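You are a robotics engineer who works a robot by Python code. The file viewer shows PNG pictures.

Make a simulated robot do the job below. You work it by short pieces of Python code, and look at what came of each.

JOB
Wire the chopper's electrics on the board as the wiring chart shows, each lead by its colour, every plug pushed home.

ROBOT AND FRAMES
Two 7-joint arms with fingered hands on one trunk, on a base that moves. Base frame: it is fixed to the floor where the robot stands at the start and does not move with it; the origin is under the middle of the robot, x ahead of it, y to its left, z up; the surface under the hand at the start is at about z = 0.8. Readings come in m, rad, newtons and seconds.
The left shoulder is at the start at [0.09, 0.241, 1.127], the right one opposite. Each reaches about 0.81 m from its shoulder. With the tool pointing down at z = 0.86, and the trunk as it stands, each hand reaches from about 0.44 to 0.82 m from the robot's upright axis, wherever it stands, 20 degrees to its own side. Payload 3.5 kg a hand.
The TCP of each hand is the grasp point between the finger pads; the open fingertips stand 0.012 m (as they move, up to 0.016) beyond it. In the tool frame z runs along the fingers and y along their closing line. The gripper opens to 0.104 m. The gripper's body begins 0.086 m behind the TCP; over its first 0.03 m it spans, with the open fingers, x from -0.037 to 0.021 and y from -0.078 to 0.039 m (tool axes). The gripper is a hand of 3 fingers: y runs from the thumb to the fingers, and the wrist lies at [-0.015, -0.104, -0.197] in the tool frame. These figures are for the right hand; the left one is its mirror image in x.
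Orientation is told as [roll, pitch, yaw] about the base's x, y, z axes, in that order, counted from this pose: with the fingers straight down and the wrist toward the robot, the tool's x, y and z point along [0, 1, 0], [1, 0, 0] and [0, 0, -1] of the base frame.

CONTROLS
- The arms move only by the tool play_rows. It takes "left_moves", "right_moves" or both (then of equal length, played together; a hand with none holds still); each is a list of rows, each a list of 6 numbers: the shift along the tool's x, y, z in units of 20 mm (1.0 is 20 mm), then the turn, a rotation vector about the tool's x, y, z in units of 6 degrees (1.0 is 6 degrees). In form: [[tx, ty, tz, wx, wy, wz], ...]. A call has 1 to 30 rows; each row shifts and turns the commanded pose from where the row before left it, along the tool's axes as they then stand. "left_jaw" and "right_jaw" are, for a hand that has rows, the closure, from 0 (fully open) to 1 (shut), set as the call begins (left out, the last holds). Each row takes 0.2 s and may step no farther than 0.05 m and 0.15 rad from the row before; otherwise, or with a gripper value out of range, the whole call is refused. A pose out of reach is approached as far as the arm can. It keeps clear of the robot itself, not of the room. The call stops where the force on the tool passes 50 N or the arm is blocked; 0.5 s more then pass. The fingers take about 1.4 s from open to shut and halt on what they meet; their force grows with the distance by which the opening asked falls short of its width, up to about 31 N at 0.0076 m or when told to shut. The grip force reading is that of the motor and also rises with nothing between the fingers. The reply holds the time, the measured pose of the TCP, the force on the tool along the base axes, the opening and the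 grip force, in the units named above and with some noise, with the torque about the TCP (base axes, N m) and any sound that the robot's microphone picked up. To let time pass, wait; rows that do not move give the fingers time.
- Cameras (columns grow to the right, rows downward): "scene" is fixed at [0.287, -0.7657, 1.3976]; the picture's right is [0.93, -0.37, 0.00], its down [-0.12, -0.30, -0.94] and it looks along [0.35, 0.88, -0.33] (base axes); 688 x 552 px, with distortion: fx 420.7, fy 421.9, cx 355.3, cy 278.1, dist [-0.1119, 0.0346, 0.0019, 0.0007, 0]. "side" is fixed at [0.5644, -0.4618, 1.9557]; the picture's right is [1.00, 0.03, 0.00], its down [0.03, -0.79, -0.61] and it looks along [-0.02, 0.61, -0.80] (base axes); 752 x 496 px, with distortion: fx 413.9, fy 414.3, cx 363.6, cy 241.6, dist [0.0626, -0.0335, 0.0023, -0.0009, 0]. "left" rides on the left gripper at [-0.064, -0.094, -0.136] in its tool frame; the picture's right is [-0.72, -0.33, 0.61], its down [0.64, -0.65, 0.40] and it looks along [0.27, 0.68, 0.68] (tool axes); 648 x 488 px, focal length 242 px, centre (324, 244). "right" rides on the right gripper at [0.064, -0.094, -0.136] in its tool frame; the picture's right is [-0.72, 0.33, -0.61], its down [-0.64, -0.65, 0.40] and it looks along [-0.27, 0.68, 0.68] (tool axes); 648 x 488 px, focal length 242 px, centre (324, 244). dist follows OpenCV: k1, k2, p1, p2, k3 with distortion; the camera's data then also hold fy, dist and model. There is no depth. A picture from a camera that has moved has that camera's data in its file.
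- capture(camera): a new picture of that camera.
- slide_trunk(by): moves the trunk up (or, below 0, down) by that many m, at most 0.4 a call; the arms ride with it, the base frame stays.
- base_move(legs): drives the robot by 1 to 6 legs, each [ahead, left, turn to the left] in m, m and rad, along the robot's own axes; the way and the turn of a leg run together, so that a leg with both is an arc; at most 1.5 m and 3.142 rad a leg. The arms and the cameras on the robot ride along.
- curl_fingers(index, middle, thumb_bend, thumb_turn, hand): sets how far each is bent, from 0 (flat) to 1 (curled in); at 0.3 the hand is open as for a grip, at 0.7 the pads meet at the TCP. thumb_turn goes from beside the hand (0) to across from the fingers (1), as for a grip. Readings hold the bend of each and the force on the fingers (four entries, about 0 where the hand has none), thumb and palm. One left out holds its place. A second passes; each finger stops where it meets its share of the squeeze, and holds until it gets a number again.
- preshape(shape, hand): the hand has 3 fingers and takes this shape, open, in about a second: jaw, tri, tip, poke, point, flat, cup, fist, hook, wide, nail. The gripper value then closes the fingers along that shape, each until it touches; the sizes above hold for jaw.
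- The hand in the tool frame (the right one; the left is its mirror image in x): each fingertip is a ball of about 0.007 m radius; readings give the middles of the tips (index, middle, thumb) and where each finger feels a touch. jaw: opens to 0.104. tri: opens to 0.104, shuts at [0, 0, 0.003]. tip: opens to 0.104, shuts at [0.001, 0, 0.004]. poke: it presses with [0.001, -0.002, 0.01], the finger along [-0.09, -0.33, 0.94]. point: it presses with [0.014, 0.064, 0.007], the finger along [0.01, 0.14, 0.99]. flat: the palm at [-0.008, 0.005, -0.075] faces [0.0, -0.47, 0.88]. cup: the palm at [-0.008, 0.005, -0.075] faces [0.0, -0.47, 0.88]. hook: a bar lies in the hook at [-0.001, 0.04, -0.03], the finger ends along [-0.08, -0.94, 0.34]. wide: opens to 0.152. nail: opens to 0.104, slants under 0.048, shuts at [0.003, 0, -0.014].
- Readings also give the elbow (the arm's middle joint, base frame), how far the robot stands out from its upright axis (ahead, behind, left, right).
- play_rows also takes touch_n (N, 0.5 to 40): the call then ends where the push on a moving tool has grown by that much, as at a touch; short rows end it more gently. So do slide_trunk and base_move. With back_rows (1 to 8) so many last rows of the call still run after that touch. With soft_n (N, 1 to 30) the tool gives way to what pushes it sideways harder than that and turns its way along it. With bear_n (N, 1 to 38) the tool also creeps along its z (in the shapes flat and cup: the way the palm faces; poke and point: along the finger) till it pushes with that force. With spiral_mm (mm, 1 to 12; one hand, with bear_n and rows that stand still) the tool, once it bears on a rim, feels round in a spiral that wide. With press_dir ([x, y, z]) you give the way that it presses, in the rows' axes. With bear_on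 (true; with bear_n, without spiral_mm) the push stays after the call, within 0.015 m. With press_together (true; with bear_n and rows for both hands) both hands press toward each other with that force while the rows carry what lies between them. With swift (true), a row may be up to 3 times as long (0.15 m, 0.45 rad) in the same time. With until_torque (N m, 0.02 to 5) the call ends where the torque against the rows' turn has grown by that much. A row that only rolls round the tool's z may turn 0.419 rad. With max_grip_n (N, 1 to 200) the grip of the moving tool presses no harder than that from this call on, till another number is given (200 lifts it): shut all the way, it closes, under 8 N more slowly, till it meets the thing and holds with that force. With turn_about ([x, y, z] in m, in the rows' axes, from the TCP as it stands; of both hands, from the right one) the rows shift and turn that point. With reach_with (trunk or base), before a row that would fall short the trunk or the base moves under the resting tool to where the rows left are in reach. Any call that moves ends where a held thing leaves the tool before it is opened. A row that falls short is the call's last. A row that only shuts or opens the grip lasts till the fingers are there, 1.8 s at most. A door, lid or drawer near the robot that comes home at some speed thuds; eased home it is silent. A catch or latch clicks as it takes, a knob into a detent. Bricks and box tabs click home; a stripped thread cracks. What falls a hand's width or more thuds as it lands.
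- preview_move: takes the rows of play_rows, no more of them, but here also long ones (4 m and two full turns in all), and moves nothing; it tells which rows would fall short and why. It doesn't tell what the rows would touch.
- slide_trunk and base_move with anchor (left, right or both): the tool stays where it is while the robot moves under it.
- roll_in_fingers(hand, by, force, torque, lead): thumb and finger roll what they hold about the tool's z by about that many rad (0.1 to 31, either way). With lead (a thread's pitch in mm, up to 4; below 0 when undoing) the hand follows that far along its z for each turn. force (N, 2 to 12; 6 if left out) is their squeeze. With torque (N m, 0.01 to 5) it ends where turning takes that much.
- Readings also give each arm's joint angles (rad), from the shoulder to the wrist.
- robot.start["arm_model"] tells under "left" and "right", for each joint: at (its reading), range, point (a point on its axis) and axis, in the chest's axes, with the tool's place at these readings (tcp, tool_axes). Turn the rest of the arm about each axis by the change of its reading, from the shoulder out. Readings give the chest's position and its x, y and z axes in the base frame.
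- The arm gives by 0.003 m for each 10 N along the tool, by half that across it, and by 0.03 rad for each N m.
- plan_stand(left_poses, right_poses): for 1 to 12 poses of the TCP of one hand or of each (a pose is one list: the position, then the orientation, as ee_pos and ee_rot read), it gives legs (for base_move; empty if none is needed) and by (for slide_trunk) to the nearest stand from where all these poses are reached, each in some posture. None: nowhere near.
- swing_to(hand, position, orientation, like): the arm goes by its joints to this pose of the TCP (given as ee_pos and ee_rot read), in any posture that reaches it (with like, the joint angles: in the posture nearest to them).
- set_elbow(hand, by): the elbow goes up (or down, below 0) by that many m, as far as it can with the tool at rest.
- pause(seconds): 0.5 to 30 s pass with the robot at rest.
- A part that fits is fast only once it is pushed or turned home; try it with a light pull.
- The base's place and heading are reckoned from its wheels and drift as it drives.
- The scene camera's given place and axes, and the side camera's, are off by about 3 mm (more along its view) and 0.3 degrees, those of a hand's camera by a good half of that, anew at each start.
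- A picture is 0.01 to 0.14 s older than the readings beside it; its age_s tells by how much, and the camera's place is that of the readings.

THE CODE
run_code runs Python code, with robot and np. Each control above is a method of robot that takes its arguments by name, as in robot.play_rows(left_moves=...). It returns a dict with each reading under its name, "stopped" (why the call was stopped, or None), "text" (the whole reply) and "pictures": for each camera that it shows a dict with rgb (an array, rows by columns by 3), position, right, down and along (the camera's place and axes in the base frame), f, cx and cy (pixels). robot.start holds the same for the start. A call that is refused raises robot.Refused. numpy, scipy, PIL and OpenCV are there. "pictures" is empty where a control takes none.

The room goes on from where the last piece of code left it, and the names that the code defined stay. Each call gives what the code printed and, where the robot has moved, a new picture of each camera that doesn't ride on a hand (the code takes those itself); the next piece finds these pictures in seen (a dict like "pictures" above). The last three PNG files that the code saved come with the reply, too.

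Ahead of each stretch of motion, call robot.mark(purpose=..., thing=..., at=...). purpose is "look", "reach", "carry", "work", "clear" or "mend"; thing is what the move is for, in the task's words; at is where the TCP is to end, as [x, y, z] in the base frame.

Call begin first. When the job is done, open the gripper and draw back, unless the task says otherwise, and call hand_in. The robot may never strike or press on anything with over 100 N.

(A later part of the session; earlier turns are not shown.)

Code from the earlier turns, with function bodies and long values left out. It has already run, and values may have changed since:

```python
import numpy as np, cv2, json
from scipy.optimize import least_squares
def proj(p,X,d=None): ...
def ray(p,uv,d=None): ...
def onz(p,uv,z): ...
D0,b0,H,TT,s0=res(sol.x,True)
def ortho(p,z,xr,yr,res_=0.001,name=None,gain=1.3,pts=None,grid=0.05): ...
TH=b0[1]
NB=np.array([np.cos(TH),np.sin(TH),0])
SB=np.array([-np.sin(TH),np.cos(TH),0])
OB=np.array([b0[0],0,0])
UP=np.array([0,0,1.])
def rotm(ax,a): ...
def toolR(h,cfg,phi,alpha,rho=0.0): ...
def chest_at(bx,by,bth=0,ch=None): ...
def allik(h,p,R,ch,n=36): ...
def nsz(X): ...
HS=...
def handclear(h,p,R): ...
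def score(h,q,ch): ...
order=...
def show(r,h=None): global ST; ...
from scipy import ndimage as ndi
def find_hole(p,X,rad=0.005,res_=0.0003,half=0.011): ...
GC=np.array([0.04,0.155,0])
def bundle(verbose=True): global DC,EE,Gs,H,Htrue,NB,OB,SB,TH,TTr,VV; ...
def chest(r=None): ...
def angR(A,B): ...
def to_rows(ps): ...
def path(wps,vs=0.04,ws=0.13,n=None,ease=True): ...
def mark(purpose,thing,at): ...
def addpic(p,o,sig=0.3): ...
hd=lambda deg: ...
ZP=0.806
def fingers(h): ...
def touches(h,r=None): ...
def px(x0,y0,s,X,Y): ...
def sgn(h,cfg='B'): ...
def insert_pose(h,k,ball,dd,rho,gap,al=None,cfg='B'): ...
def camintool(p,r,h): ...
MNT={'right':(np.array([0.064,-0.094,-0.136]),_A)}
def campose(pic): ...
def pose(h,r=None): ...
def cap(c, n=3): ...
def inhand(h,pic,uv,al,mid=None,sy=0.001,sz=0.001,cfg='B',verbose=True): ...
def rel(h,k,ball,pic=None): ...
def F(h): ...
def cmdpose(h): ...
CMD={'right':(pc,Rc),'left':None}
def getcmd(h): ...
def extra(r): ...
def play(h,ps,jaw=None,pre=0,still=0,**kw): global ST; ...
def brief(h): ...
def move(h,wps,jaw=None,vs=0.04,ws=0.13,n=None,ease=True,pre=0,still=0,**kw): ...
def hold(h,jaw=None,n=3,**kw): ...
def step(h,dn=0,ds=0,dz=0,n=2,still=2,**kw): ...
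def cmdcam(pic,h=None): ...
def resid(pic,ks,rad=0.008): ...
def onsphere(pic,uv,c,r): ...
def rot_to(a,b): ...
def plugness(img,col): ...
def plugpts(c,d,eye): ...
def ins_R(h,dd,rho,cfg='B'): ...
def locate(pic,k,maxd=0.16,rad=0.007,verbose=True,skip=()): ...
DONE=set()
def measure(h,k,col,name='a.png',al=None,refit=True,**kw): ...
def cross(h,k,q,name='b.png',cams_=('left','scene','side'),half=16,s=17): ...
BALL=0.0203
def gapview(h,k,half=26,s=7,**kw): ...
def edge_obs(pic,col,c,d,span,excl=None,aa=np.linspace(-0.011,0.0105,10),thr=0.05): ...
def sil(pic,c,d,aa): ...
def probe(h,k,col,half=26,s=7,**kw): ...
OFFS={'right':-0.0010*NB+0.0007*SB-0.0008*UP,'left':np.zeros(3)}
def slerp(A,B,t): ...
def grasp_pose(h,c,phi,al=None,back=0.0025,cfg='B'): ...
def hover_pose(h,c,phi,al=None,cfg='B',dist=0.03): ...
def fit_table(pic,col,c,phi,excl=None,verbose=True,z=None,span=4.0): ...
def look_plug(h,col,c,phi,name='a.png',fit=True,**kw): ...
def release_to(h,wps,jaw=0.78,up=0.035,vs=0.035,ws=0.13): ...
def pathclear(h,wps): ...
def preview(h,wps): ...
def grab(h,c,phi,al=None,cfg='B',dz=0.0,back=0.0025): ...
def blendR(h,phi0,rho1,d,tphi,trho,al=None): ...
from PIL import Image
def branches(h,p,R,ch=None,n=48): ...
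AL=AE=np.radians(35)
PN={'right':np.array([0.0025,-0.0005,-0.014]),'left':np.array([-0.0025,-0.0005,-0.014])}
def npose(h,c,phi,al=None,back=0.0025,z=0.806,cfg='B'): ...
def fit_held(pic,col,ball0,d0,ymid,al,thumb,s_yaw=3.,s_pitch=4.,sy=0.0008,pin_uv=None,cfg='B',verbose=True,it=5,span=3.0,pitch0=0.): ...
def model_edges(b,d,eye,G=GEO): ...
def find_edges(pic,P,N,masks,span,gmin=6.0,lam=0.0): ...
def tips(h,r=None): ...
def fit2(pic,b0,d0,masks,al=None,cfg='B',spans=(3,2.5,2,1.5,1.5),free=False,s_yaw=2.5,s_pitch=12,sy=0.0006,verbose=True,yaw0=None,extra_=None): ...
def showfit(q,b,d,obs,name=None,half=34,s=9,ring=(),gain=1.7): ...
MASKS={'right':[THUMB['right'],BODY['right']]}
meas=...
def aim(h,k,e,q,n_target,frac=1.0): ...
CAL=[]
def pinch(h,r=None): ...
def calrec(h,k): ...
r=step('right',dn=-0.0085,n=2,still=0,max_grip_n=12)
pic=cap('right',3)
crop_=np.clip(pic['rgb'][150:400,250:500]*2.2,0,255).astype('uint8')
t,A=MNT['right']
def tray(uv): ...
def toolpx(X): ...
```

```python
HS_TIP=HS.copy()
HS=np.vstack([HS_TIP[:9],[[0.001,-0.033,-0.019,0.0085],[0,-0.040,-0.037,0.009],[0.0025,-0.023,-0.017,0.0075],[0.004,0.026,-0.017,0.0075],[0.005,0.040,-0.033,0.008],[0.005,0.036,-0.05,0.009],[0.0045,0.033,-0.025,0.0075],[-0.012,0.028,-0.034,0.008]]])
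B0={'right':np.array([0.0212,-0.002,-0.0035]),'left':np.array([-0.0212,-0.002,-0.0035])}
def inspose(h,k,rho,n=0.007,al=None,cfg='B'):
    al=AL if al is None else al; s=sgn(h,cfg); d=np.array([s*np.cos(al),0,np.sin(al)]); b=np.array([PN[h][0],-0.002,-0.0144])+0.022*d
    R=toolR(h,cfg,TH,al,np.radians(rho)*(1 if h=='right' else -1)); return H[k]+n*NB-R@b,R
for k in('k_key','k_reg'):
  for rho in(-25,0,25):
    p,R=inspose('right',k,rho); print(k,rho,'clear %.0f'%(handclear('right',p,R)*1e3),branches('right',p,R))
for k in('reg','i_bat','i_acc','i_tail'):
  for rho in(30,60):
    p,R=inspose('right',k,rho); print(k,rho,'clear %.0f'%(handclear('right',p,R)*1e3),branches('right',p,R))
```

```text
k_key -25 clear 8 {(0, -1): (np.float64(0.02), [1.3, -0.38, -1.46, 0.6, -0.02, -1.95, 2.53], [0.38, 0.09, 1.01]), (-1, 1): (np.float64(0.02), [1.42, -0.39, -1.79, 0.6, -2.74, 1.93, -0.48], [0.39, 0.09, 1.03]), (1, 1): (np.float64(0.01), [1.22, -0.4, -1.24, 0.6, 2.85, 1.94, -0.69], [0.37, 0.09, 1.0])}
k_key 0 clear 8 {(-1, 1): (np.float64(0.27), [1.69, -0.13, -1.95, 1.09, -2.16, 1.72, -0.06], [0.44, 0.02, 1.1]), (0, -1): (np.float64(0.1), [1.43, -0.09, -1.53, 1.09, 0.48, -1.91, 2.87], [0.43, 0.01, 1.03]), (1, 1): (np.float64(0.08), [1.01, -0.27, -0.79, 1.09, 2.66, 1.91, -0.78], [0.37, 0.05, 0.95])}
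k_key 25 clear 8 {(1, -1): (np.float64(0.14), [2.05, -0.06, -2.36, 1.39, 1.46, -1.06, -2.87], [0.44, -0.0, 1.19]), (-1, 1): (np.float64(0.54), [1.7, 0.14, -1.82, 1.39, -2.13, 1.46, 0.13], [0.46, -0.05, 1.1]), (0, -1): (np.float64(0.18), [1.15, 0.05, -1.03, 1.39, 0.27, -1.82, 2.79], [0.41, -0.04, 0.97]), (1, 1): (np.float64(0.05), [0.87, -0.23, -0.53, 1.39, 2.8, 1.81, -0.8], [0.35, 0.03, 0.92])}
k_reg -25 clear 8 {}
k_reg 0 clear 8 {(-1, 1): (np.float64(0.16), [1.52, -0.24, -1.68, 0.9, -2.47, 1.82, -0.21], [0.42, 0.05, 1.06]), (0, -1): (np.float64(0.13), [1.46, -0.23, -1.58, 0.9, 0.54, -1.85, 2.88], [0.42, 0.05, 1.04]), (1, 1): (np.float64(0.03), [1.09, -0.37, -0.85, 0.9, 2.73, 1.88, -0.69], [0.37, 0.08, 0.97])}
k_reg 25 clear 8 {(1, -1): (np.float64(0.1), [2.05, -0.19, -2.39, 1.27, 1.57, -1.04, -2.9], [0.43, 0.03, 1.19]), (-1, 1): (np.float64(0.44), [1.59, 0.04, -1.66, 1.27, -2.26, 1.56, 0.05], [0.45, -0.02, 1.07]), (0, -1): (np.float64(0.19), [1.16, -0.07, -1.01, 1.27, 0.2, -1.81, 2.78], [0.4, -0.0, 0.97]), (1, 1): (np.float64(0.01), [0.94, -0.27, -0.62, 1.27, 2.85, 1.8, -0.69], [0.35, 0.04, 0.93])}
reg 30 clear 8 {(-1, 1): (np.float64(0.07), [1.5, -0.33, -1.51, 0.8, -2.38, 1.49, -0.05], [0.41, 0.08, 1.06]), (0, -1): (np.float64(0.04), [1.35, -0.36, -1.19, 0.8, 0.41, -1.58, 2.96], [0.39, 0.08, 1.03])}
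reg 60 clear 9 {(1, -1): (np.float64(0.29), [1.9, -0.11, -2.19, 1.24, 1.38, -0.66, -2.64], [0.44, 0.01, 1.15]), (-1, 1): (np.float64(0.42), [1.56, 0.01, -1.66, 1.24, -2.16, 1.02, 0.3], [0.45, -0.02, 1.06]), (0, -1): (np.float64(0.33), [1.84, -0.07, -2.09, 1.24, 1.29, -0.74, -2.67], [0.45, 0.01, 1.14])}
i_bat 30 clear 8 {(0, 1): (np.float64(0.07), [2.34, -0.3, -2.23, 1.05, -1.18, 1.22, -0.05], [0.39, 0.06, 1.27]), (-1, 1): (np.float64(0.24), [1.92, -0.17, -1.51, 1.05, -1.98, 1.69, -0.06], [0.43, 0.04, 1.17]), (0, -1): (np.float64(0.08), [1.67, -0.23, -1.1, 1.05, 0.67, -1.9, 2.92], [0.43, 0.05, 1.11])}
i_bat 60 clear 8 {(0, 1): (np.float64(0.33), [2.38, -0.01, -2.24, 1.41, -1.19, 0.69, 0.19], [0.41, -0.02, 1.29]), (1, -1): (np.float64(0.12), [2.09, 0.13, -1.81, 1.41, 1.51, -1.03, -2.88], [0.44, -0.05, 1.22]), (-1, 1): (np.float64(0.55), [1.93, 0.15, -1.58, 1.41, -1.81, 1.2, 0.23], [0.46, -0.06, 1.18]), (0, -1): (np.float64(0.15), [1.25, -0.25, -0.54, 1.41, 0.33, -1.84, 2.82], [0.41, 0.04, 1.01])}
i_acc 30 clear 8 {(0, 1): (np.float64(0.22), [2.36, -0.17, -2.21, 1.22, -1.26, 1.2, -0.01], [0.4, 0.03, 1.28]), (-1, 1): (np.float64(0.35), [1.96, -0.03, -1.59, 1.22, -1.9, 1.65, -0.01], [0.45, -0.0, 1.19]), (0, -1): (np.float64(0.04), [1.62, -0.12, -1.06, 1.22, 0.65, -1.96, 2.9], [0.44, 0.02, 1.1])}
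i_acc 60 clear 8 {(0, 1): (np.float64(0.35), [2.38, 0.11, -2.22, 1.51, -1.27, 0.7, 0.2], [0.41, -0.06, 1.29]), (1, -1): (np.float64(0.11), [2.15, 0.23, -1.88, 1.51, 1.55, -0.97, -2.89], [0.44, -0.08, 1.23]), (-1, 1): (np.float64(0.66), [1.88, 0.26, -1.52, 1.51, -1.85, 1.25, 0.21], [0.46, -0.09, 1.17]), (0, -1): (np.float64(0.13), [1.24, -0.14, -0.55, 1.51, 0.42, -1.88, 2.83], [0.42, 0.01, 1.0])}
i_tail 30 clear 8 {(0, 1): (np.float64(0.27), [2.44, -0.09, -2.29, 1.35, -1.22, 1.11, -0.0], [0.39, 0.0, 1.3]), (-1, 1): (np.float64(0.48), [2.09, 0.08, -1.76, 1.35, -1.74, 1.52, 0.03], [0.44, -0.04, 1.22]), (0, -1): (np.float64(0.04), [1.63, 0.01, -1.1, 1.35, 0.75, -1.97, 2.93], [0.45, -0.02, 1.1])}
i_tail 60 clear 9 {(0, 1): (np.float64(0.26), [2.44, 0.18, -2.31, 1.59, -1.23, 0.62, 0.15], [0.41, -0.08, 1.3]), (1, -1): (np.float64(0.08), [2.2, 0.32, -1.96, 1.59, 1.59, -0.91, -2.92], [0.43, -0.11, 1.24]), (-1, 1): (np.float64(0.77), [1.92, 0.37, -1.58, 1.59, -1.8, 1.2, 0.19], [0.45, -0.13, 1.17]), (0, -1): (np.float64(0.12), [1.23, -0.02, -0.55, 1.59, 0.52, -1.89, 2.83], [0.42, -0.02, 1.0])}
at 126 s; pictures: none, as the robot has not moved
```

```python
def base_now(): return np.array(ST['robot x, y, heading'])
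def chest_rel():
    b=base_now(); c_,R_=chest(); Rz=rotm(UP,-b[2]); return Rz@(c_-[b[0],b[1],0]),Rz@R_
CHR=chest_rel(); print(CHR[0],nsz(np.r_[base_now()[:2],0]))
def fromnsz(n,s,z): return H['k_bat']+n*NB+(s-nsz(H['k_bat'])[0][1])*SB+(z-H['k_bat'][2])*UP
def stand(n,s,dth):
    b=fromnsz(n,s,0); return chest_at(b[0],b[1],TH+np.radians(dth),CHR)
def bestb(h,p,R,ch,br=None,n=24):
    s=[(score(h,q_,ch),q_) for q_,e_,_ in allik(h,p,R,ch,n) if br is None or np.sign(q_[5])==br]
    return max(s,key=lambda t:t[0])[0] if s else -1
tasks={'pink':('right',npose('right',(0.586,-0.066),85)),'purp':('right',npose('right',(0.46,-0.108),123)),'key-25':('right',inspose('right','k_key',-25)),'kreg-25':('right',inspose('right','k_reg',-25)),
 'reg':('right',inspose('right','reg',40)),'ibat':('right',inspose('right','i_bat',45)),'cneg':('right',inspose('right','c_neg',55)),'points':('right',inspose('right','points',60)),
 'green':('right',npose('right',(0.347,0.50),100)),'orange':('right',npose('right',(0.363,0.71),100)),'ground':('right',inspose('right','ground',35)),'tstop':('right',inspose('right','t_stop',45))}
print('n s th',list(tasks))
nb=nsz(np.r_[base_now()[:2],0])[0]
for s_,th_ in [(nb[1],0),(nb[1],15),(nb[1],25),(0.22,0),(0.22,15),(0.28,0),(0.28,15),(0.28,25),(0.34,0),(0.34,15),(0.34,25),(0.40,10),(0.40,25)]:
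    ch_=stand(nb[0],s_,th_); print('%.2f %d'%(s_,th_),[round(float(bestb(h,*pr,ch_,1)),2) for h,pr in tasks.values()])
```

```text
[ 0.06937975 -0.0034612   1.1329    ] [[-0.63274403  0.23357176  0.        ]]
n s th ['pink', 'purp', 'key-25', 'kreg-25', 'reg', 'ibat', 'cneg', 'points', 'green', 'orange', 'ground', 'tstop']
0.23 0 [0.64, 0.41, -1.0, -1.0, 0.2, 0.39, -1.0, -1.0, -1.0, -1.0, 0.64, 0.67]
0.23 15 [0.55, 0.65, 0.09, 0.08, 0.62, 0.66, 0.19, -1.0, 0.09, -1.0, 0.64, 0.72]
0.23 25 [0.52, 0.59, 0.09, 0.11, 0.56, 0.51, 0.53, -1.0, 0.2, -1.0, 0.64, 0.62]
0.22 0 [0.58, 0.39, -1.0, -1.0, 0.14, 0.35, -1.0, -1.0, -1.0, -1.0, 0.64, 0.71]
0.22 15 [0.52, 0.61, 0.07, 0.1, 0.57, 0.64, 0.12, -1.0, 0.1, -1.0, 0.64, 0.7]
0.28 0 [0.73, 0.54, 0.13, 0.05, 0.37, 0.55, -1.0, -1.0, 0.04, -1.0, 0.64, 0.7]
0.28 15 [0.66, 0.7, 0.14, 0.1, 0.62, 0.6, 0.4, -1.0, 0.17, -1.0, 0.64, 0.72]
0.28 25 [0.64, 0.61, 0.03, 0.08, 0.61, 0.58, 0.66, 0.33, 0.18, -1.0, 0.64, 0.64]
0.34 0 [0.32, 0.73, 0.18, 0.15, 0.58, 0.72, 0.16, -1.0, 0.08, -1.0, 0.64, 0.72]
0.34 15 [0.73, 0.73, 0.06, 0.12, 0.64, 0.62, 0.62, 0.26, 0.14, -1.0, 0.64, 0.72]
0.34 25 [0.64, 0.67, 0.09, 0.06, 0.62, 0.45, 0.63, 0.58, 0.13, 0.1, 0.64, 0.62]
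0.40 10 [0.73, 0.73, 0.12, 0.13, 0.64, 0.7, 0.64, 0.35, 0.03, 0.0, 0.64, 0.72]
0.40 25 [0.68, 0.67, 0.02, 0.03, 0.55, 0.47, 0.62, 0.61, 0.02, 0.18, 0.64, 0.6]
at 126 s; pictures: none, as the robot has not moved
```

```python
def stand(n,s,dth,dz=0):
    b=fromnsz(n,s,0); c_,R_=chest_at(b[0],b[1],TH+np.radians(dth),CHR); return c_+[0,0,dz],R_
r_=np.radians
tasks={'pink':('right',npose('right',(0.586,-0.066),85)),'purp':('right',npose('right',(0.46,-0.108),123)),'key':('right',inspose('right','k_key',-24)),'kreg':('right',inspose('right','k_reg',-24)),
 'key42':('right',inspose('right','k_key',-24,al=r_(42))),'kreg42':('right',inspose('right','k_reg',-24,al=r_(42))),'pts':('right',inspose('right','points',60)),
 'green':('right',npose('right',(0.347,0.50),100)),'orange':('right',npose('right',(0.363,0.71),100)),
 'Lblack':('left',npose('left',(0.562,0.631),-163)),'Lblue':('left',npose('left',(0.574,0.343),-82)),'Lyel':('left',npose('left',(0.467,0.118),-55)),'Lhead':('left',inspose('left','headlamp',45)),'Lihead':('left',inspose('left','i_head',45)),'Lcpos':('left',inspose('left','c_pos',40))}
print('n s th dz',list(tasks))
for n_,s_,th_,dz in [(-0.633,0.234,15,0),(-0.633,0.234,15,0.08),(-0.633,0.28,10,0),(-0.633,0.28,10,0.08),(-0.633,0.34,0,0),(-0.633,0.34,0,0.08),(-0.633,0.34,10,0.08),(-0.633,0.34,20,0.08),(-0.68,0.34,10,0.04),(-0.633,0.40,0,0.06),(-0.633,0.40,10,0.06)]:
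    ch_=stand(n_,s_,th_,dz); print('%.2f %.2f %d %.2f'%(n_,s_,th_,dz),[round(float(bestb(h,*pr,ch_,1 if h=='right' else None,36)),2) for h,pr in tasks.values()])
```

```text
n s th dz ['pink', 'purp', 'key', 'kreg', 'key42', 'kreg42', 'pts', 'green', 'orange', 'Lblack', 'Lblue', 'Lyel', 'Lhead', 'Lihead', 'Lcpos']
-0.63 0.23 15 0.00 [0.55, 0.65, 0.1, 0.15, 0.09, 0.14, -1.0, 0.13, -1.0, -1.0, 0.69, 0.22, 0.62, 0.62, 0.7]
-0.63 0.23 15 0.08 [0.61, 0.73, 0.19, 0.17, 0.17, 0.17, -1.0, 0.04, -1.0, -1.0, 0.73, 0.2, 0.6, 0.63, 0.7]
-0.63 0.28 10 0.00 [0.67, 0.73, 0.14, 0.15, 0.12, 0.14, -1.0, 0.11, -1.0, -1.0, 0.59, 0.18, 0.39, 0.64, 0.7]
-0.63 0.28 10 0.08 [0.73, 0.73, 0.2, 0.2, 0.19, 0.19, -1.0, 0.02, -1.0, -1.0, 0.68, 0.11, 0.38, 0.65, 0.66]
-0.63 0.34 0 0.00 [0.36, 0.73, 0.19, 0.17, 0.18, 0.18, -1.0, 0.08, -1.0, -1.0, 0.53, 0.15, 0.15, 0.73, 0.67]
-0.63 0.34 0 0.08 [0.73, 0.73, 0.24, 0.19, 0.22, 0.2, -1.0, -0.21, -1.0, -1.0, 0.64, 0.08, 0.21, 0.71, 0.59]
-0.63 0.34 10 0.08 [0.73, 0.72, 0.19, 0.17, 0.24, 0.18, -1.0, 0.03, -1.0, -1.0, 0.58, -0.23, 0.31, 0.47, 0.6]
-0.63 0.34 20 0.08 [0.73, 0.73, 0.23, 0.21, 0.31, 0.26, 0.35, 0.07, -1.0, -1.0, 0.41, -1.0, 0.39, 0.18, 0.31]
-0.68 0.34 10 0.04 [0.44, 0.73, 0.26, 0.23, 0.27, 0.24, -1.0, 0.07, -1.0, -1.0, 0.57, -1.0, 0.39, 0.35, 0.51]
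-0.63 0.40 0 0.06 [0.56, 0.73, 0.24, 0.22, 0.29, 0.22, -1.0, -0.65, -1.0, -1.0, 0.55, -1.0, 0.18, 0.57, 0.61]
-0.63 0.40 10 0.06 [0.73, 0.73, 0.3, 0.22, 0.33, 0.31, 0.3, -0.06, -1.0, -1.0, 0.43, -1.0, 0.16, 0.28, 0.45]
at 126 s; pictures: none, as the robot has not moved
```

```python
pic=cap('right',4); q,o=locate(pic,'k_bat'); ps=cap('side',4); pc=cap('scene',4)
a1=ortho(q,0.804,(0.33,0.75),(-0.42,0.2),0.0008,None,gain=2.0); a2=ortho(ps,0.804,(0.25,0.75),(-0.42,0.85),0.001,'b.png',gain=1.7)
Image.fromarray(a1).save('a.png')
```

```text
holes {'k_reg': [-0.8, 1.5], 'k_key': [3.8, -6.1]} true-cmd [ 0.4  2.8 -1.1]
at 126 s; pictures: b.png, a.png
```

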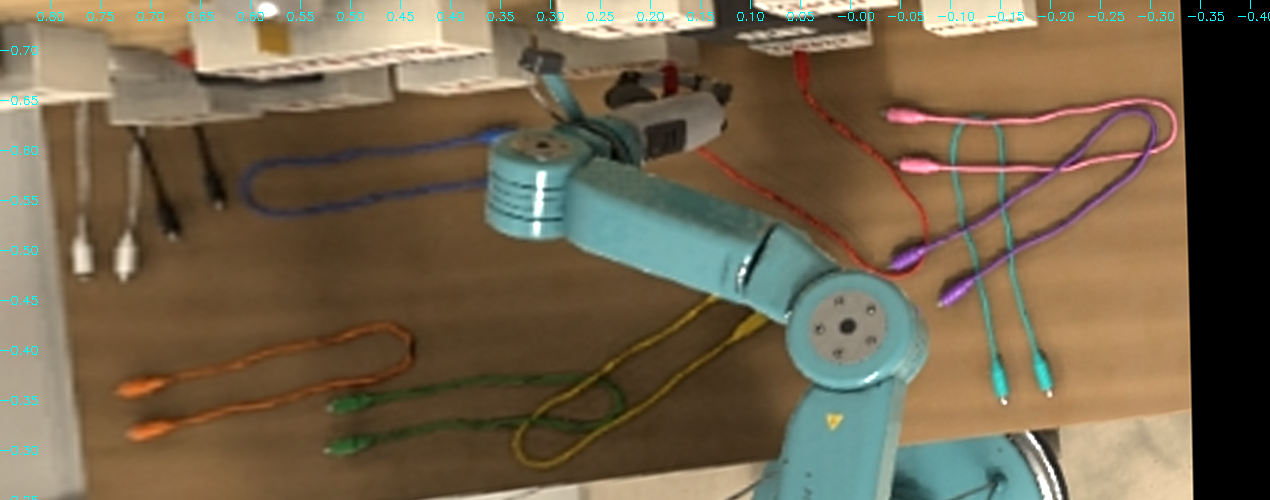

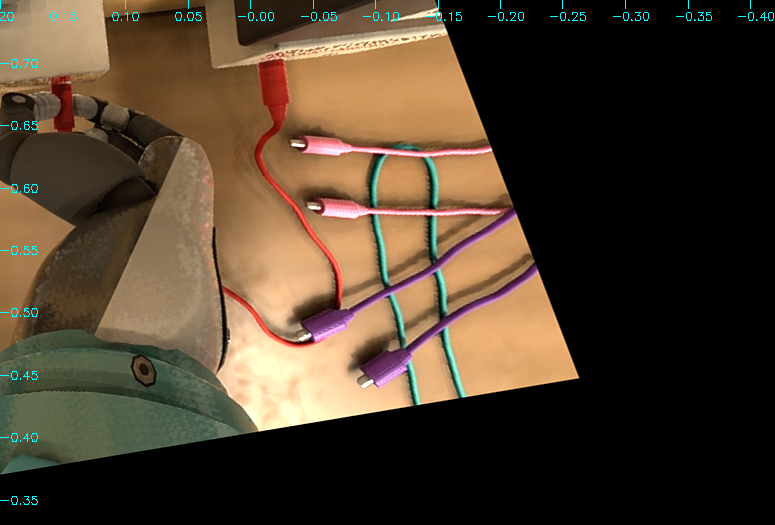

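```python
def nhover(h,c,phi,al=None,cfg='B',dist=0.028,up=0.008,back=0.004):
    p,R=npose(h,c,phi,al,back=back,cfg=cfg); return p+np.array([0,0,up])-dist*R[:,2],R
c=np.array([0.585,-0.069,ZP]); phi=87.
hv=nhover('right',c,phi,up=0.018)
p0,R0=getcmd('right'); a=(p0-0.03*R0[:,2]-0.008*NB,R0)
via=(np.array([0.592,0.03,0.895]),blendR('right',phi,35,None,0.45,0.6))
w=[a,via,hv]; print(pathclear('right',w)); pv=preview('right',w+[npose('right',c,phi)]).split('\n')[0]; print(pv)
if 'every row' in pv:
    mark('reach','pink lead plug',hv[0])
    r=move('right',w,jaw=0.78,pre=1,vs=0.04,max_grip_n=10); show(r,'right')
    pic=cap('right',3); Image.fromarray(np.clip(pic['rgb']*1.5,0,255).astype('uint8')).resize((1296,976),Image.LANCZOS).save('b.png')
```

```text
[ 6 14 23 38 55 63 67 68 68 68 68 69 70 61 49 42]
every row is in reach
t 130.3 right pos [0.5853, -0.0827, 0.8348] F(n,s,z) [ 0.2  0.2 -0.2] w 0.0239 gf 0.0 touch None []
t 130.3 stopped None
right pos [0.5853, -0.0827, 0.8348] rot [0.613, 0.001, -0.055] F [0.2, 0.2, -0.2] T [0.02, -0.01, 0.01] w 0.0239 gf 0.0
   tips [[0.0025, 0.0187, -0.0147], [-0.009, -0.004, -0.0469], [0.0022, -0.0201, -0.0152]] ff [0.0, 0.1, 0.1, 0.0, 0.0, 0.1] q [1.351, 1.384, -1.597, 1.96, -2.117, 0.367, -1.908] elb [0.2671, -0.3543, 1.0984]
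   >> ["right joints allow a turn about the tool's z of: [5.76, 0.0]"]
at 130 s; pictures: scene, side, b.png
```

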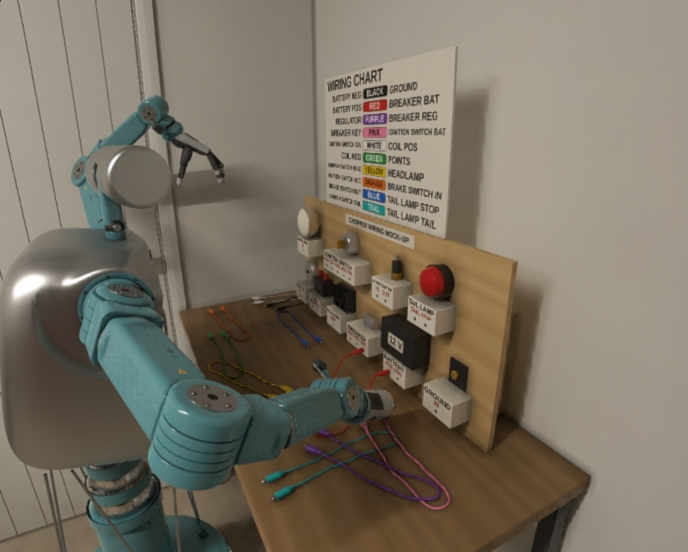

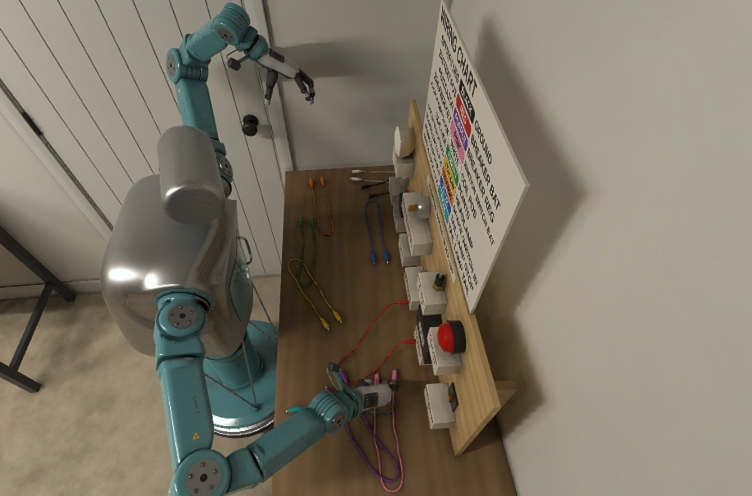

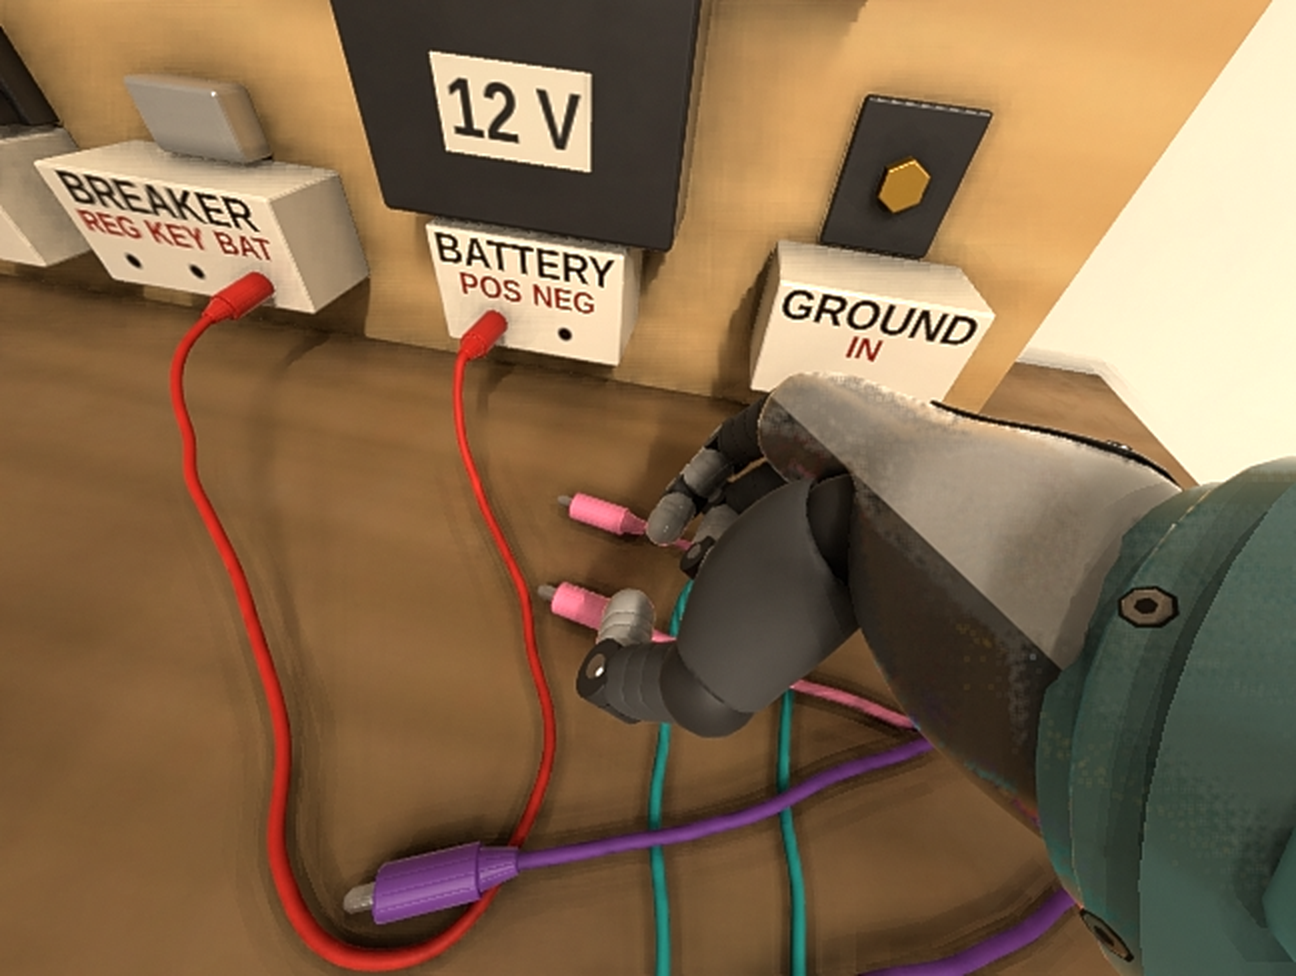

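```python
print(Gs, order)
def holes_in(q,rad=0.007,keys=None):
    o={}
    for kk in (keys or order):
        if kk in DONE: continue
        g=find_hole(q,H[kk],rad=rad)
        if g and g['con']>0.3 and g['uni']<0.6 and g['bg']>45: o[kk]=g
    return o
pic0=cap('right',5); o0=holes_in(pic0); print({k:(round(g['ds']*1e3,1),round(g['dz']*1e3,1)) for k,g in o0.items()})
ps0=cap('side',5); pc0=cap('scene',5)
mark('reach','pink lead plug',hv[0])
r=robot.base_move(legs=[[0,0,0.27]],anchor='right'); show(r); CMD['right']=None; CMD['left']=None
print(r['robot x, y, heading'],r['chest position'],r['stands out'])
```

```text
[array([0., 0., 0.]), array([-0.00060374, -0.00157025, -0.00324581])] ['headlamp', 'i_head', 'i_ign', 'i_bat', 'i_acc', 'i_tail', 'b_in', 'b_out', 't_tail', 't_stop', 'points', 'c_neg', 'c_pos', 'reg', 'k_reg', 'k_key', 'k_bat', 'bat_pos', 'bat_neg', 'ground']
{'k_reg': (np.float64(-2.3), np.float64(0.4)), 'k_key': (np.float64(-1.9), np.float64(0.3)), 'bat_neg': (np.float64(-0.6), np.float64(0.1))}
t 132.9 stopped None
left pos [0.2205, 0.5919, 1.2815] rot [0.001, 0.001, 0.379] F [-0.4, -0.1, -0.5] T [-0.01, -0.02, -0.02] w 0.1037 gf 0.0
   tips [[-0.0062, 0.0577, 0.0033], [0.0112, 0.0589, 0.004], [-0.0001, -0.0595, 0.0016]] ff [0.0, 0.0, 0.1, 0.1, 0.0, 0.0] q [0.581, 2.155, 0.559, 1.874, 2.182, -1.613, 0.559] elb [-0.0969, 0.6171, 1.307]
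right pos [0.582, -0.0873, 0.8344] rot [0.613, -0.001, -0.064] F [-0.7, -1.5, -0.7] T [0.0, 0.01, -0.02] w 0.0239 gf 0.1
   tips [[0.0025, 0.0187, -0.0147], [-0.009, -0.004, -0.0469], [0.0022, -0.0201, -0.0152]] ff [0.1, 0.0, 0.0, 0.1, 0.0, 0.0] q [1.377, 1.827, -1.799, 2.093, -2.334, 0.168, -1.689] elb [0.2786, -0.3323, 1.1412]
[0.0415, 0.1527, 0.378] [0.1037, 0.1793, 1.1345] [0.467, 0.24, 0.561, 0.599]
at 133 s; pictures: scene, side
```

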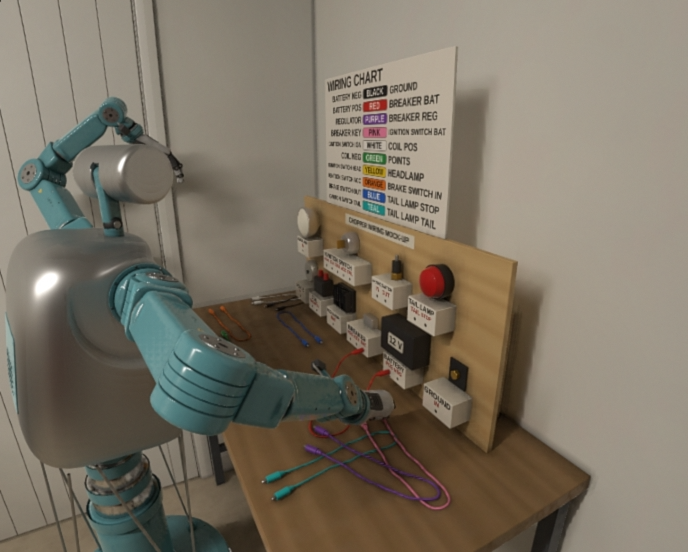

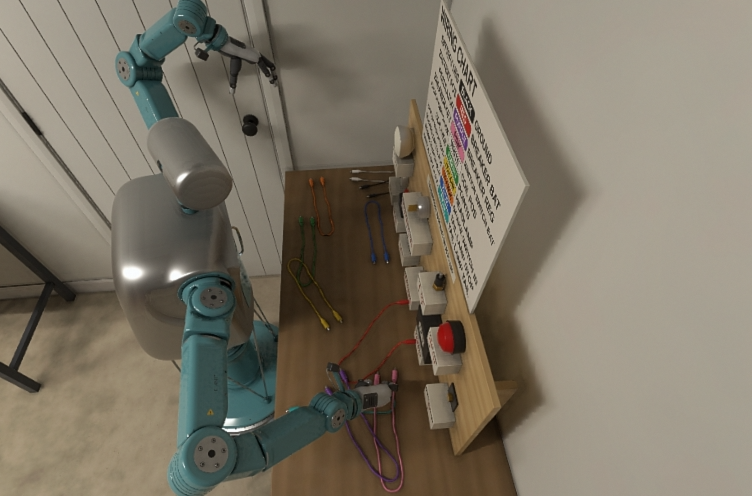

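```python
def drift_between(picA,picB,planes):
    """planar transform (dx,dy,dth about the base) that takes places in A's frame to B's frame, from matched features on known planes"""
    ga=cv2.cvtColor(np.clip(picA['rgb']*1.5,0,255).astype(np.uint8),cv2.COLOR_RGB2GRAY); gb=cv2.cvtColor(np.clip(picB['rgb']*1.5,0,255).astype(np.uint8),cv2.COLOR_RGB2GRAY)
    Xs=[]
    for X in planes: Xs.append(X)
    Xs=np.vstack(Xs); ua=proj(picA,Xs).astype(np.float32)
    ub,st,er=cv2.calcOpticalFlowPyrLK(ga,gb,ua.reshape(-1,1,2),None,winSize=(17,17),maxLevel=2); ub=ub.reshape(-1,2); ok=st.ravel()==1
    ctr=np.r_[base_now()[:2],0]
    f=lambda g:(Xs[ok]-ctr)@rotm(UP,g[2]).T+ctr+[g[0],g[1],g[3]]
    so=least_squares(lambda g:np.r_[(proj(picB,f(g))-ub[ok]).ravel()/0.3,g[3]/0.001],np.zeros(4),loss='cauchy',x_scale=1e-3)
    return so.x,ctr,np.median(np.abs(so.fun))*0.3,ok.sum()
pic1=cap('right',5)
ga=cv2.cvtColor(np.clip(pic0['rgb']*1.5,0,255).astype(np.uint8),cv2.COLOR_RGB2GRAY)
def onplane(pic,uv,n0):
    o_=np.array(pic['position']); v=ray(pic,uv); v=np.array(v).reshape(-1); return o_+v*((n0-(o_-OB)@NB)/(v@NB))
face=[onplane(pic0,uv,0.0) for uv in [(66,130),(98,135),(282,167),(45,97),(75,105),(110,110),(235,125),(262,128),(295,135),(240,143),(285,150),(400,153),(440,160),(475,165),(432,175)]]
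tab=[np.array(onz(pic0,uv,0.805)).reshape(-1) for uv in [(283,250),(275,296),(180,450),(245,435),(258,422),(330,415),(395,398),(178,480),(305,257)]]
g,ctr,mad,n_=drift_between(pic0,pic1,[face,tab]); print(g.round(4),mad,n_)
o1=holes_in(pic1,rad=0.009); print({k:(round(g_['ds']*1e3,1),round(g_['dz']*1e3,1)) for k,g_ in o1.items()})
print(np.array(pic1['position'])-np.array(pic0['position']), cmdpose('right')[0], ST['right_ee_pos'])
```

```text
Traceback (most recent call last):
  File "code101", line 16, in <module>
    face=[onplane(pic0,uv,0.0) for uv in [(66,130),(98,135),(282,167),(45,97),(75,105),(110,110),(235,125),(262,128),(295,135),(240,143),(285,150),(400,153),(440,160),(475,165),(432,175)]]
          ~~~~~~~^^^^^^^^^^^^^
  File "code101", line 15, in onplane
    o_=np.array(pic['position']); v=ray(pic,uv); v=np.array(v).reshape(-1); return o_+v*((n0-(o_-OB)@NB)/(v@NB))
                                                                                                          ~^~~
ValueError: matmul: Input operand 1 has a mismatch in its core dimension 0, with gufunc signature (n?,k),(k,m?)->(n?,m?) (size 3 is different from 6)
at 133 s; pictures: none, as the robot has not moved
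```

```python
def onplane(pic,uv,n0):
    o_,v=ray(pic,uv); return o_+v*((n0-(o_-OB)@NB)/(v@NB))
face=[onplane(pic0,uv,0.0) for uv in [(66,130),(98,135),(282,167),(45,97),(75,105),(110,110),(235,125),(262,128),(295,135),(240,143),(285,150),(400,153),(440,160),(475,165),(432,175)]]
tab=[np.array(onz(pic0,uv,0.805)).reshape(-1) for uv in [(283,250),(275,296),(180,450),(245,435),(258,422),(330,415),(395,398),(178,480),(305,257)]]
g,ctr,mad,n_=drift_between(pic0,pic1,[face,tab]); print(g.round(4),mad,n_)
o1=holes_in(pic1,rad=0.009); print({k:(round(g_['ds']*1e3,1),round(g_['dz']*1e3,1)) for k,g_ in o1.items()})
print(np.array(pic1['position'])-np.array(pic0['position']), cmdpose('right')[0], ST['right_ee_pos'])
```

```text
[-0.0023  0.0002 -0.0037  0.0007] 0.1477416993379279 24
{'k_reg': (np.float64(-1.1), np.float64(0.0)), 'k_key': (np.float64(-1.0), np.float64(-0.2)), 'bat_neg': (np.float64(-1.6), np.float64(-1.1))}
[-0.0044 -0.0021  0.0006] [ 0.58304344 -0.08701006  0.83479391] [0.582, -0.0873, 0.8344]
at 133 s; pictures: scene, side
```

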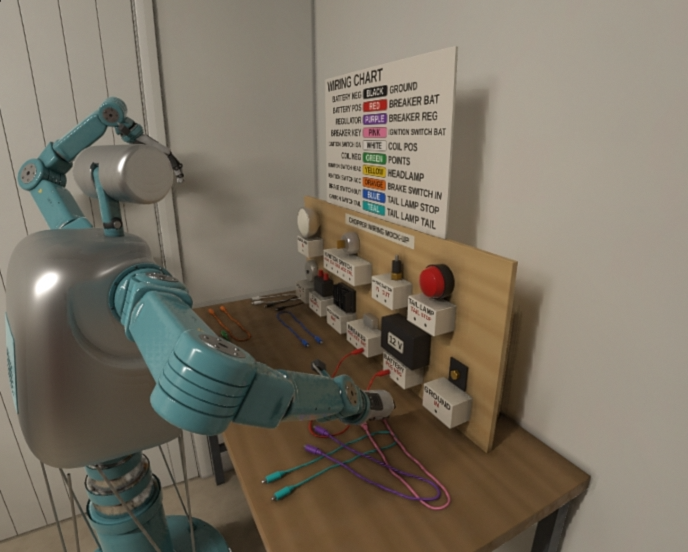

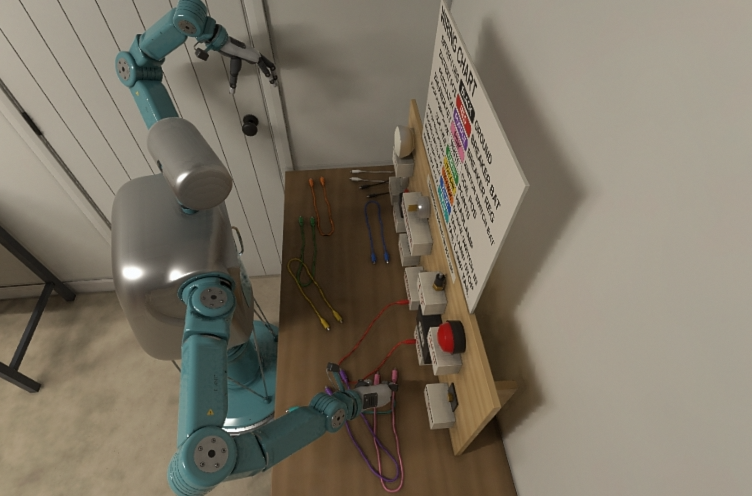

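```python
def apply_drift(g,ctr):
    global OB,NB,SB,TH
    Rz=rotm(UP,g[2]); f=lambda X:(np.array(X)-ctr)@Rz.T+ctr+np.array([g[0],g[1],0])
    for k in H: H[k]=f(H[k])
    OB=f(OB); NB=Rz@NB; SB=Rz@SB; TH+=g[2]
    g0=Gs[-1]; t_=f(GC+[g0[0],g0[1],0])-GC; Gs.append(np.array([t_[0],t_[1],g0[2]+g[2]])); return f
fd=apply_drift(0.75*g[:3],ctr); c=fd(c)
OPENM={'right':np.array([(594,640),(602,598),(630,585),(655,600),(658,640),(676,640),(678,560),(690,535),(660,548),(642,535),(648,505),(715,422),(770,390),(800,368),(1296,400),(1296,976),(1080,950),(1040,860),(900,730),(860,635),(740,735),(610,722),(574,685),(580,655)])/2-0.25}
mir=lambda m:np.c_[647-m[:,0],m[:,1]]
OPENM['left']=mir(OPENM['right']); MASKS['left']=[mir(m) for m in MASKS['right']]
def tabfit(pic,c,phi,masks,search=0.006,dphi=12,z=0.8062,sz=0.0006,spitch=1.5,verbose=True):
    eye=np.array(pic['position'])
    def bd(x): d=np.array([np.cos(x[2])*np.cos(x[4]),np.sin(x[2])*np.cos(x[4]),np.sin(x[4])]); return np.array([x[0],x[1],x[3]])+BALL*d,d
    x=np.array([c[0],c[1],np.radians(phi),z,0.])
    if search:
        img=np.stack([ndi.gaussian_filter(np.sqrt(pic['rgb'][:,:,j].astype(float)+4),0.8) for j in range(3)],2); gx=np.gradient(img,axis=1); gy=np.gradient(img,axis=0)
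        M=np.zeros(img.shape[:2],np.uint8); [cv2.fillPoly(M,[np.round(m).astype(np.int32)],1) for m in masks]; gx[M>0]=0; gy[M>0]=0
        bs=(-1,None)
        for a in np.arange(-dphi,dphi+1,4):
            x1=x.copy(); x1[2]+=np.radians(a); P,N,T=model_edges(*bd(x1),eye); wt=np.where(T==0,0.6,1.0)
            u0=proj(pic,P); n=proj(pic,P+0.0005*N)-u0; n/=np.linalg.norm(n,axis=1)[:,None]
            for dx in np.arange(-search,search+1e-6,0.0007):
                for dy in np.arange(-search,search+1e-6,0.0007):
                    u=np.round(proj(pic,P+[dx,dy,0])).astype(int); u[:,0]=u[:,0].clip(0,M.shape[1]-1); u[:,1]=u[:,1].clip(0,M.shape[0]-1)
                    gg=np.linalg.norm(gx[u[:,1],u[:,0]]*n[:,:1]+gy[u[:,1],u[:,0]]*n[:,1:],axis=1); s=(wt*np.minimum(gg,0.8)).sum()
                    if s>bs[0]: bs=(s,x1+[dx,dy,0,0,0])
        x=bs[1]
    for sp in(2,1.5,1.5):
        P,N,T=model_edges(*bd(x),eye); idx,obs,nn,g_=find_edges(pic,P,N,masks,sp,gmin=3); sg=0.3+3/g_
        def rr(x): P,_,_=model_edges(*bd(x),eye); return np.r_[((proj(pic,P[idx])-obs)*nn).sum(1)/sg,(x[3]-z)/sz*3,x[4]/np.radians(spitch)*3]
        w=np.ones(len(idx)+2)
        for _ in range(3): x=least_squares(lambda x:rr(x)*w,x,x_scale=[1e-3,1e-3,.03,1e-3,.03],max_nfev=8).x; w[:-2]=1/np.sqrt(1+(rr(x)[:-2]/1.2)**2)
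    res=rr(x)[:-2]*sg
    if verbose: print('plug',x[[0,1,3]].round(4),'phi %.1f pitch %.1f'%tuple(np.degrees(x[[2,4]])),'n',len(idx),'mad %.2f'%np.median(np.abs(res)))
    return np.array([x[0],x[1],x[3]]),np.degrees(x[2]),bd(x),(obs,T[idx],res)
def look2(h,c,phi,name='a.png',gain=1.5,**kw):
    pic=cap(h,3); q=cmdcam(pic); q['position']=q['position']+np.array([0,0,OFFS[h][2]])
    c,phi,(b,d),obs=tabfit(q,c,phi,[OPENM[h]],**kw); p,R=campose(q); showfit(q,R.T@(b-p),R.T@d,obs,name,half=55,s=7,gain=gain); return c,phi,q
c,phi,q=look2('right',c,phi)
def carrypath(h,k,rho,phi0,p0R0,b,d,lift=0.03,mid=None,trho=0.9,tphi=0.35,n0=-0.012):
    Ri=ins_R(h,d,rho); tgt=(H[k]+n0*NB-Ri@b-OFFS[h],Ri); p0,R0=p0R0
    return [(p0+[0,0,lift],R0)]+(mid or [])+[(tgt[0]-0.02*NB,Ri),tgt]
g2=npose('right',c,phi,back=0.003,z=0.8055)
d=np.array([np.cos(AL+0.0),0,np.sin(AL)]); b=np.array([0.0036,-0.002,-0.0144])+0.0205*d
mid=[(fromnsz(-0.125,0.09,0.885),blendR('right',phi,0,None,0.5,0))]
w=carrypath('right','k_key',-24,phi,g2,b,d,mid=mid); print(pathclear('right',[g2]+w)); print(preview('right',[g2]+w+[(w[-1][0]+0.025*NB,w[-1][1])]).split('\n')[:4])
```

```text
plug [ 0.5845 -0.0694  0.8062] phi 84.5 pitch -0.3 n 50 mad 0.22
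[42 28  1 34 52 68 80 89 92 90 83 73 62 51 44 40 25]
['right hand would fall short: row 5, 6, 7, 8, 9, 10, 11 (row 5: joint 3, 4, 5 at its end (1 is at the shoulder); short by 0.03 m and 0.105 rad; another posture of the arm reaches the last pose; with reach_with the robot looks for a place from which the rows are in reach)', 'right fingertips at the last pose, as now bent (base frame): [[0.667, 0.163, 0.868], [0.636, 0.189, 0.877], [0.662, 0.199, 0.853]]']
at 133 s; pictures: scene, side, a.png
```

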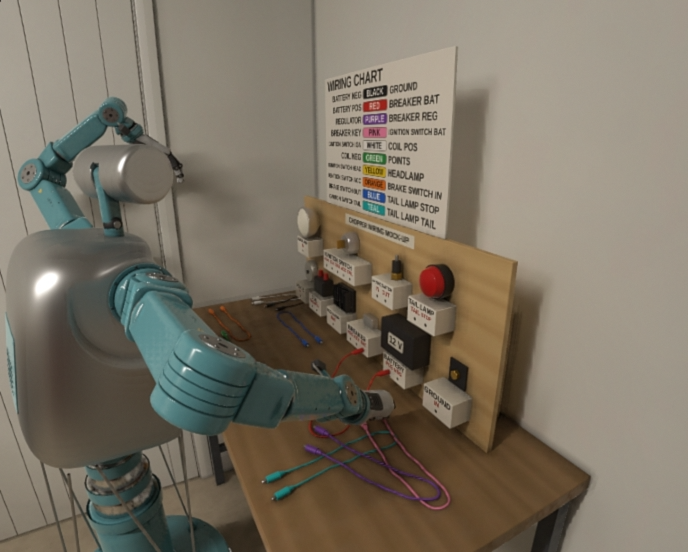

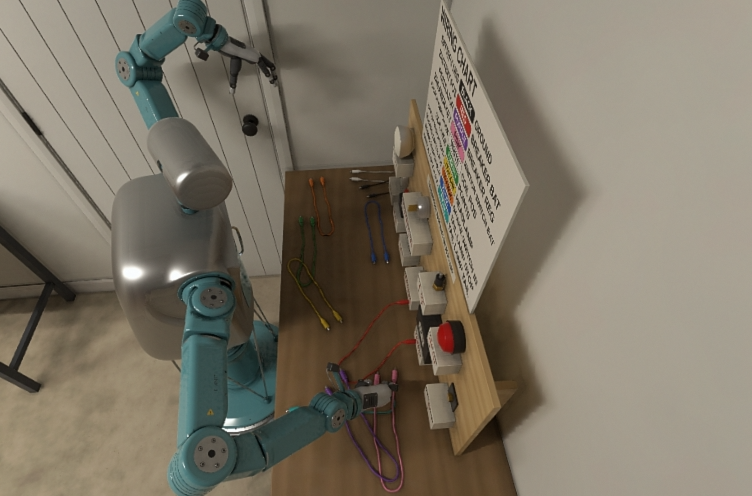

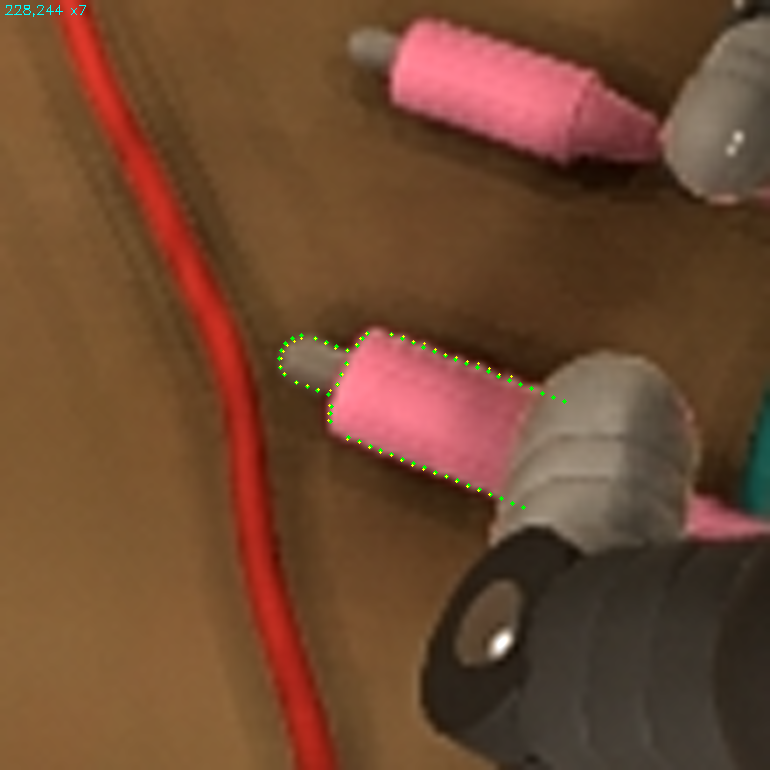

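```python
def prev(h,wps):
    ps=path([getcmd(h)]+wps,vs=0.045,ws=0.14,ease=False)
    if len(ps)>31: ps=path([getcmd(h)]+wps,n=30,ease=False)
    t=robot.preview_move(**{h+'_moves':to_rows(ps)})['text'].split('\n')[0]; return ('every row' in t),t,len(ps)-1
print(branches('right',*w[-1]))
import itertools
for rho_m,tp,zz,s_m in itertools.product((0,20,40),(0.3,0.6),(0.885,0.93),(0.09,)):
    mid=[(fromnsz(-0.11,s_m,zz),blendR('right',phi,rho_m,None,tp,1))]
    w=carrypath('right','k_key',-24,phi,g2,b,d,mid=mid); ok,t,n_=prev('right',[g2]+w+[(w[-1][0]+0.025*NB,w[-1][1])]); print(rho_m,tp,zz,n_,t[:170])
```

```text
{(1, -1): (np.float64(0.01), [1.9, -0.14, -2.53, 1.31, 1.46, -1.77, -2.99], [0.47, 0.13, 1.15]), (-1, 1): (np.float64(0.13), [1.85, -0.08, -2.43, 1.31, -1.78, 1.85, 0.14], [0.47, 0.11, 1.14]), (0, -1): (np.float64(0.01), [0.74, -0.18, -0.55, 1.31, -1.15, -1.99, 2.0], [0.35, 0.09, 0.89]), (1, 1): (np.float64(0.01), [0.74, -0.18, -0.55, 1.31, 1.99, 1.99, -1.15], [0.35, 0.09, 0.89]), (-1, -1): (np.float64(-0.2), [0.67, -0.32, -0.35, 1.31, -1.38, -1.84, 1.94], [0.32, 0.12, 0.89])}
0 0.3 0.885 14 every row is in reach
0 0.3 0.93 15 right hand would fall short: row 6, 7, 8, 9, 10, 11, 12 (row 6: joint 4 at its end (1 is at the shoulder); short by 0.042 m and 0.105 rad; another posture of the arm reac
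0 0.6 0.885 14 right hand would fall short: row 6, 7, 8 (row 6: joint 3, 4, 5 at its end (1 is at the shoulder); short by 0.032 m and 0.14 rad; another posture of the arm reaches the la
0 0.6 0.93 14 right hand would fall short: row 5, 6, 7, 8, 9, 10, 11, 12 (row 5: joint 4 at its end (1 is at the shoulder); short by 0.004 m and 0.017 rad; another posture of the arm r
20 0.3 0.885 16 every row is in reach
20 0.3 0.93 16 every row is in reach
20 0.6 0.885 16 every row is in reach
20 0.6 0.93 16 every row is in reach
40 0.3 0.885 19 every row is in reach
40 0.3 0.93 19 every row is in reach
40 0.6 0.885 20 every row is in reach
40 0.6 0.93 20 every row is in reach
at 133 s; pictures: scene, side
```

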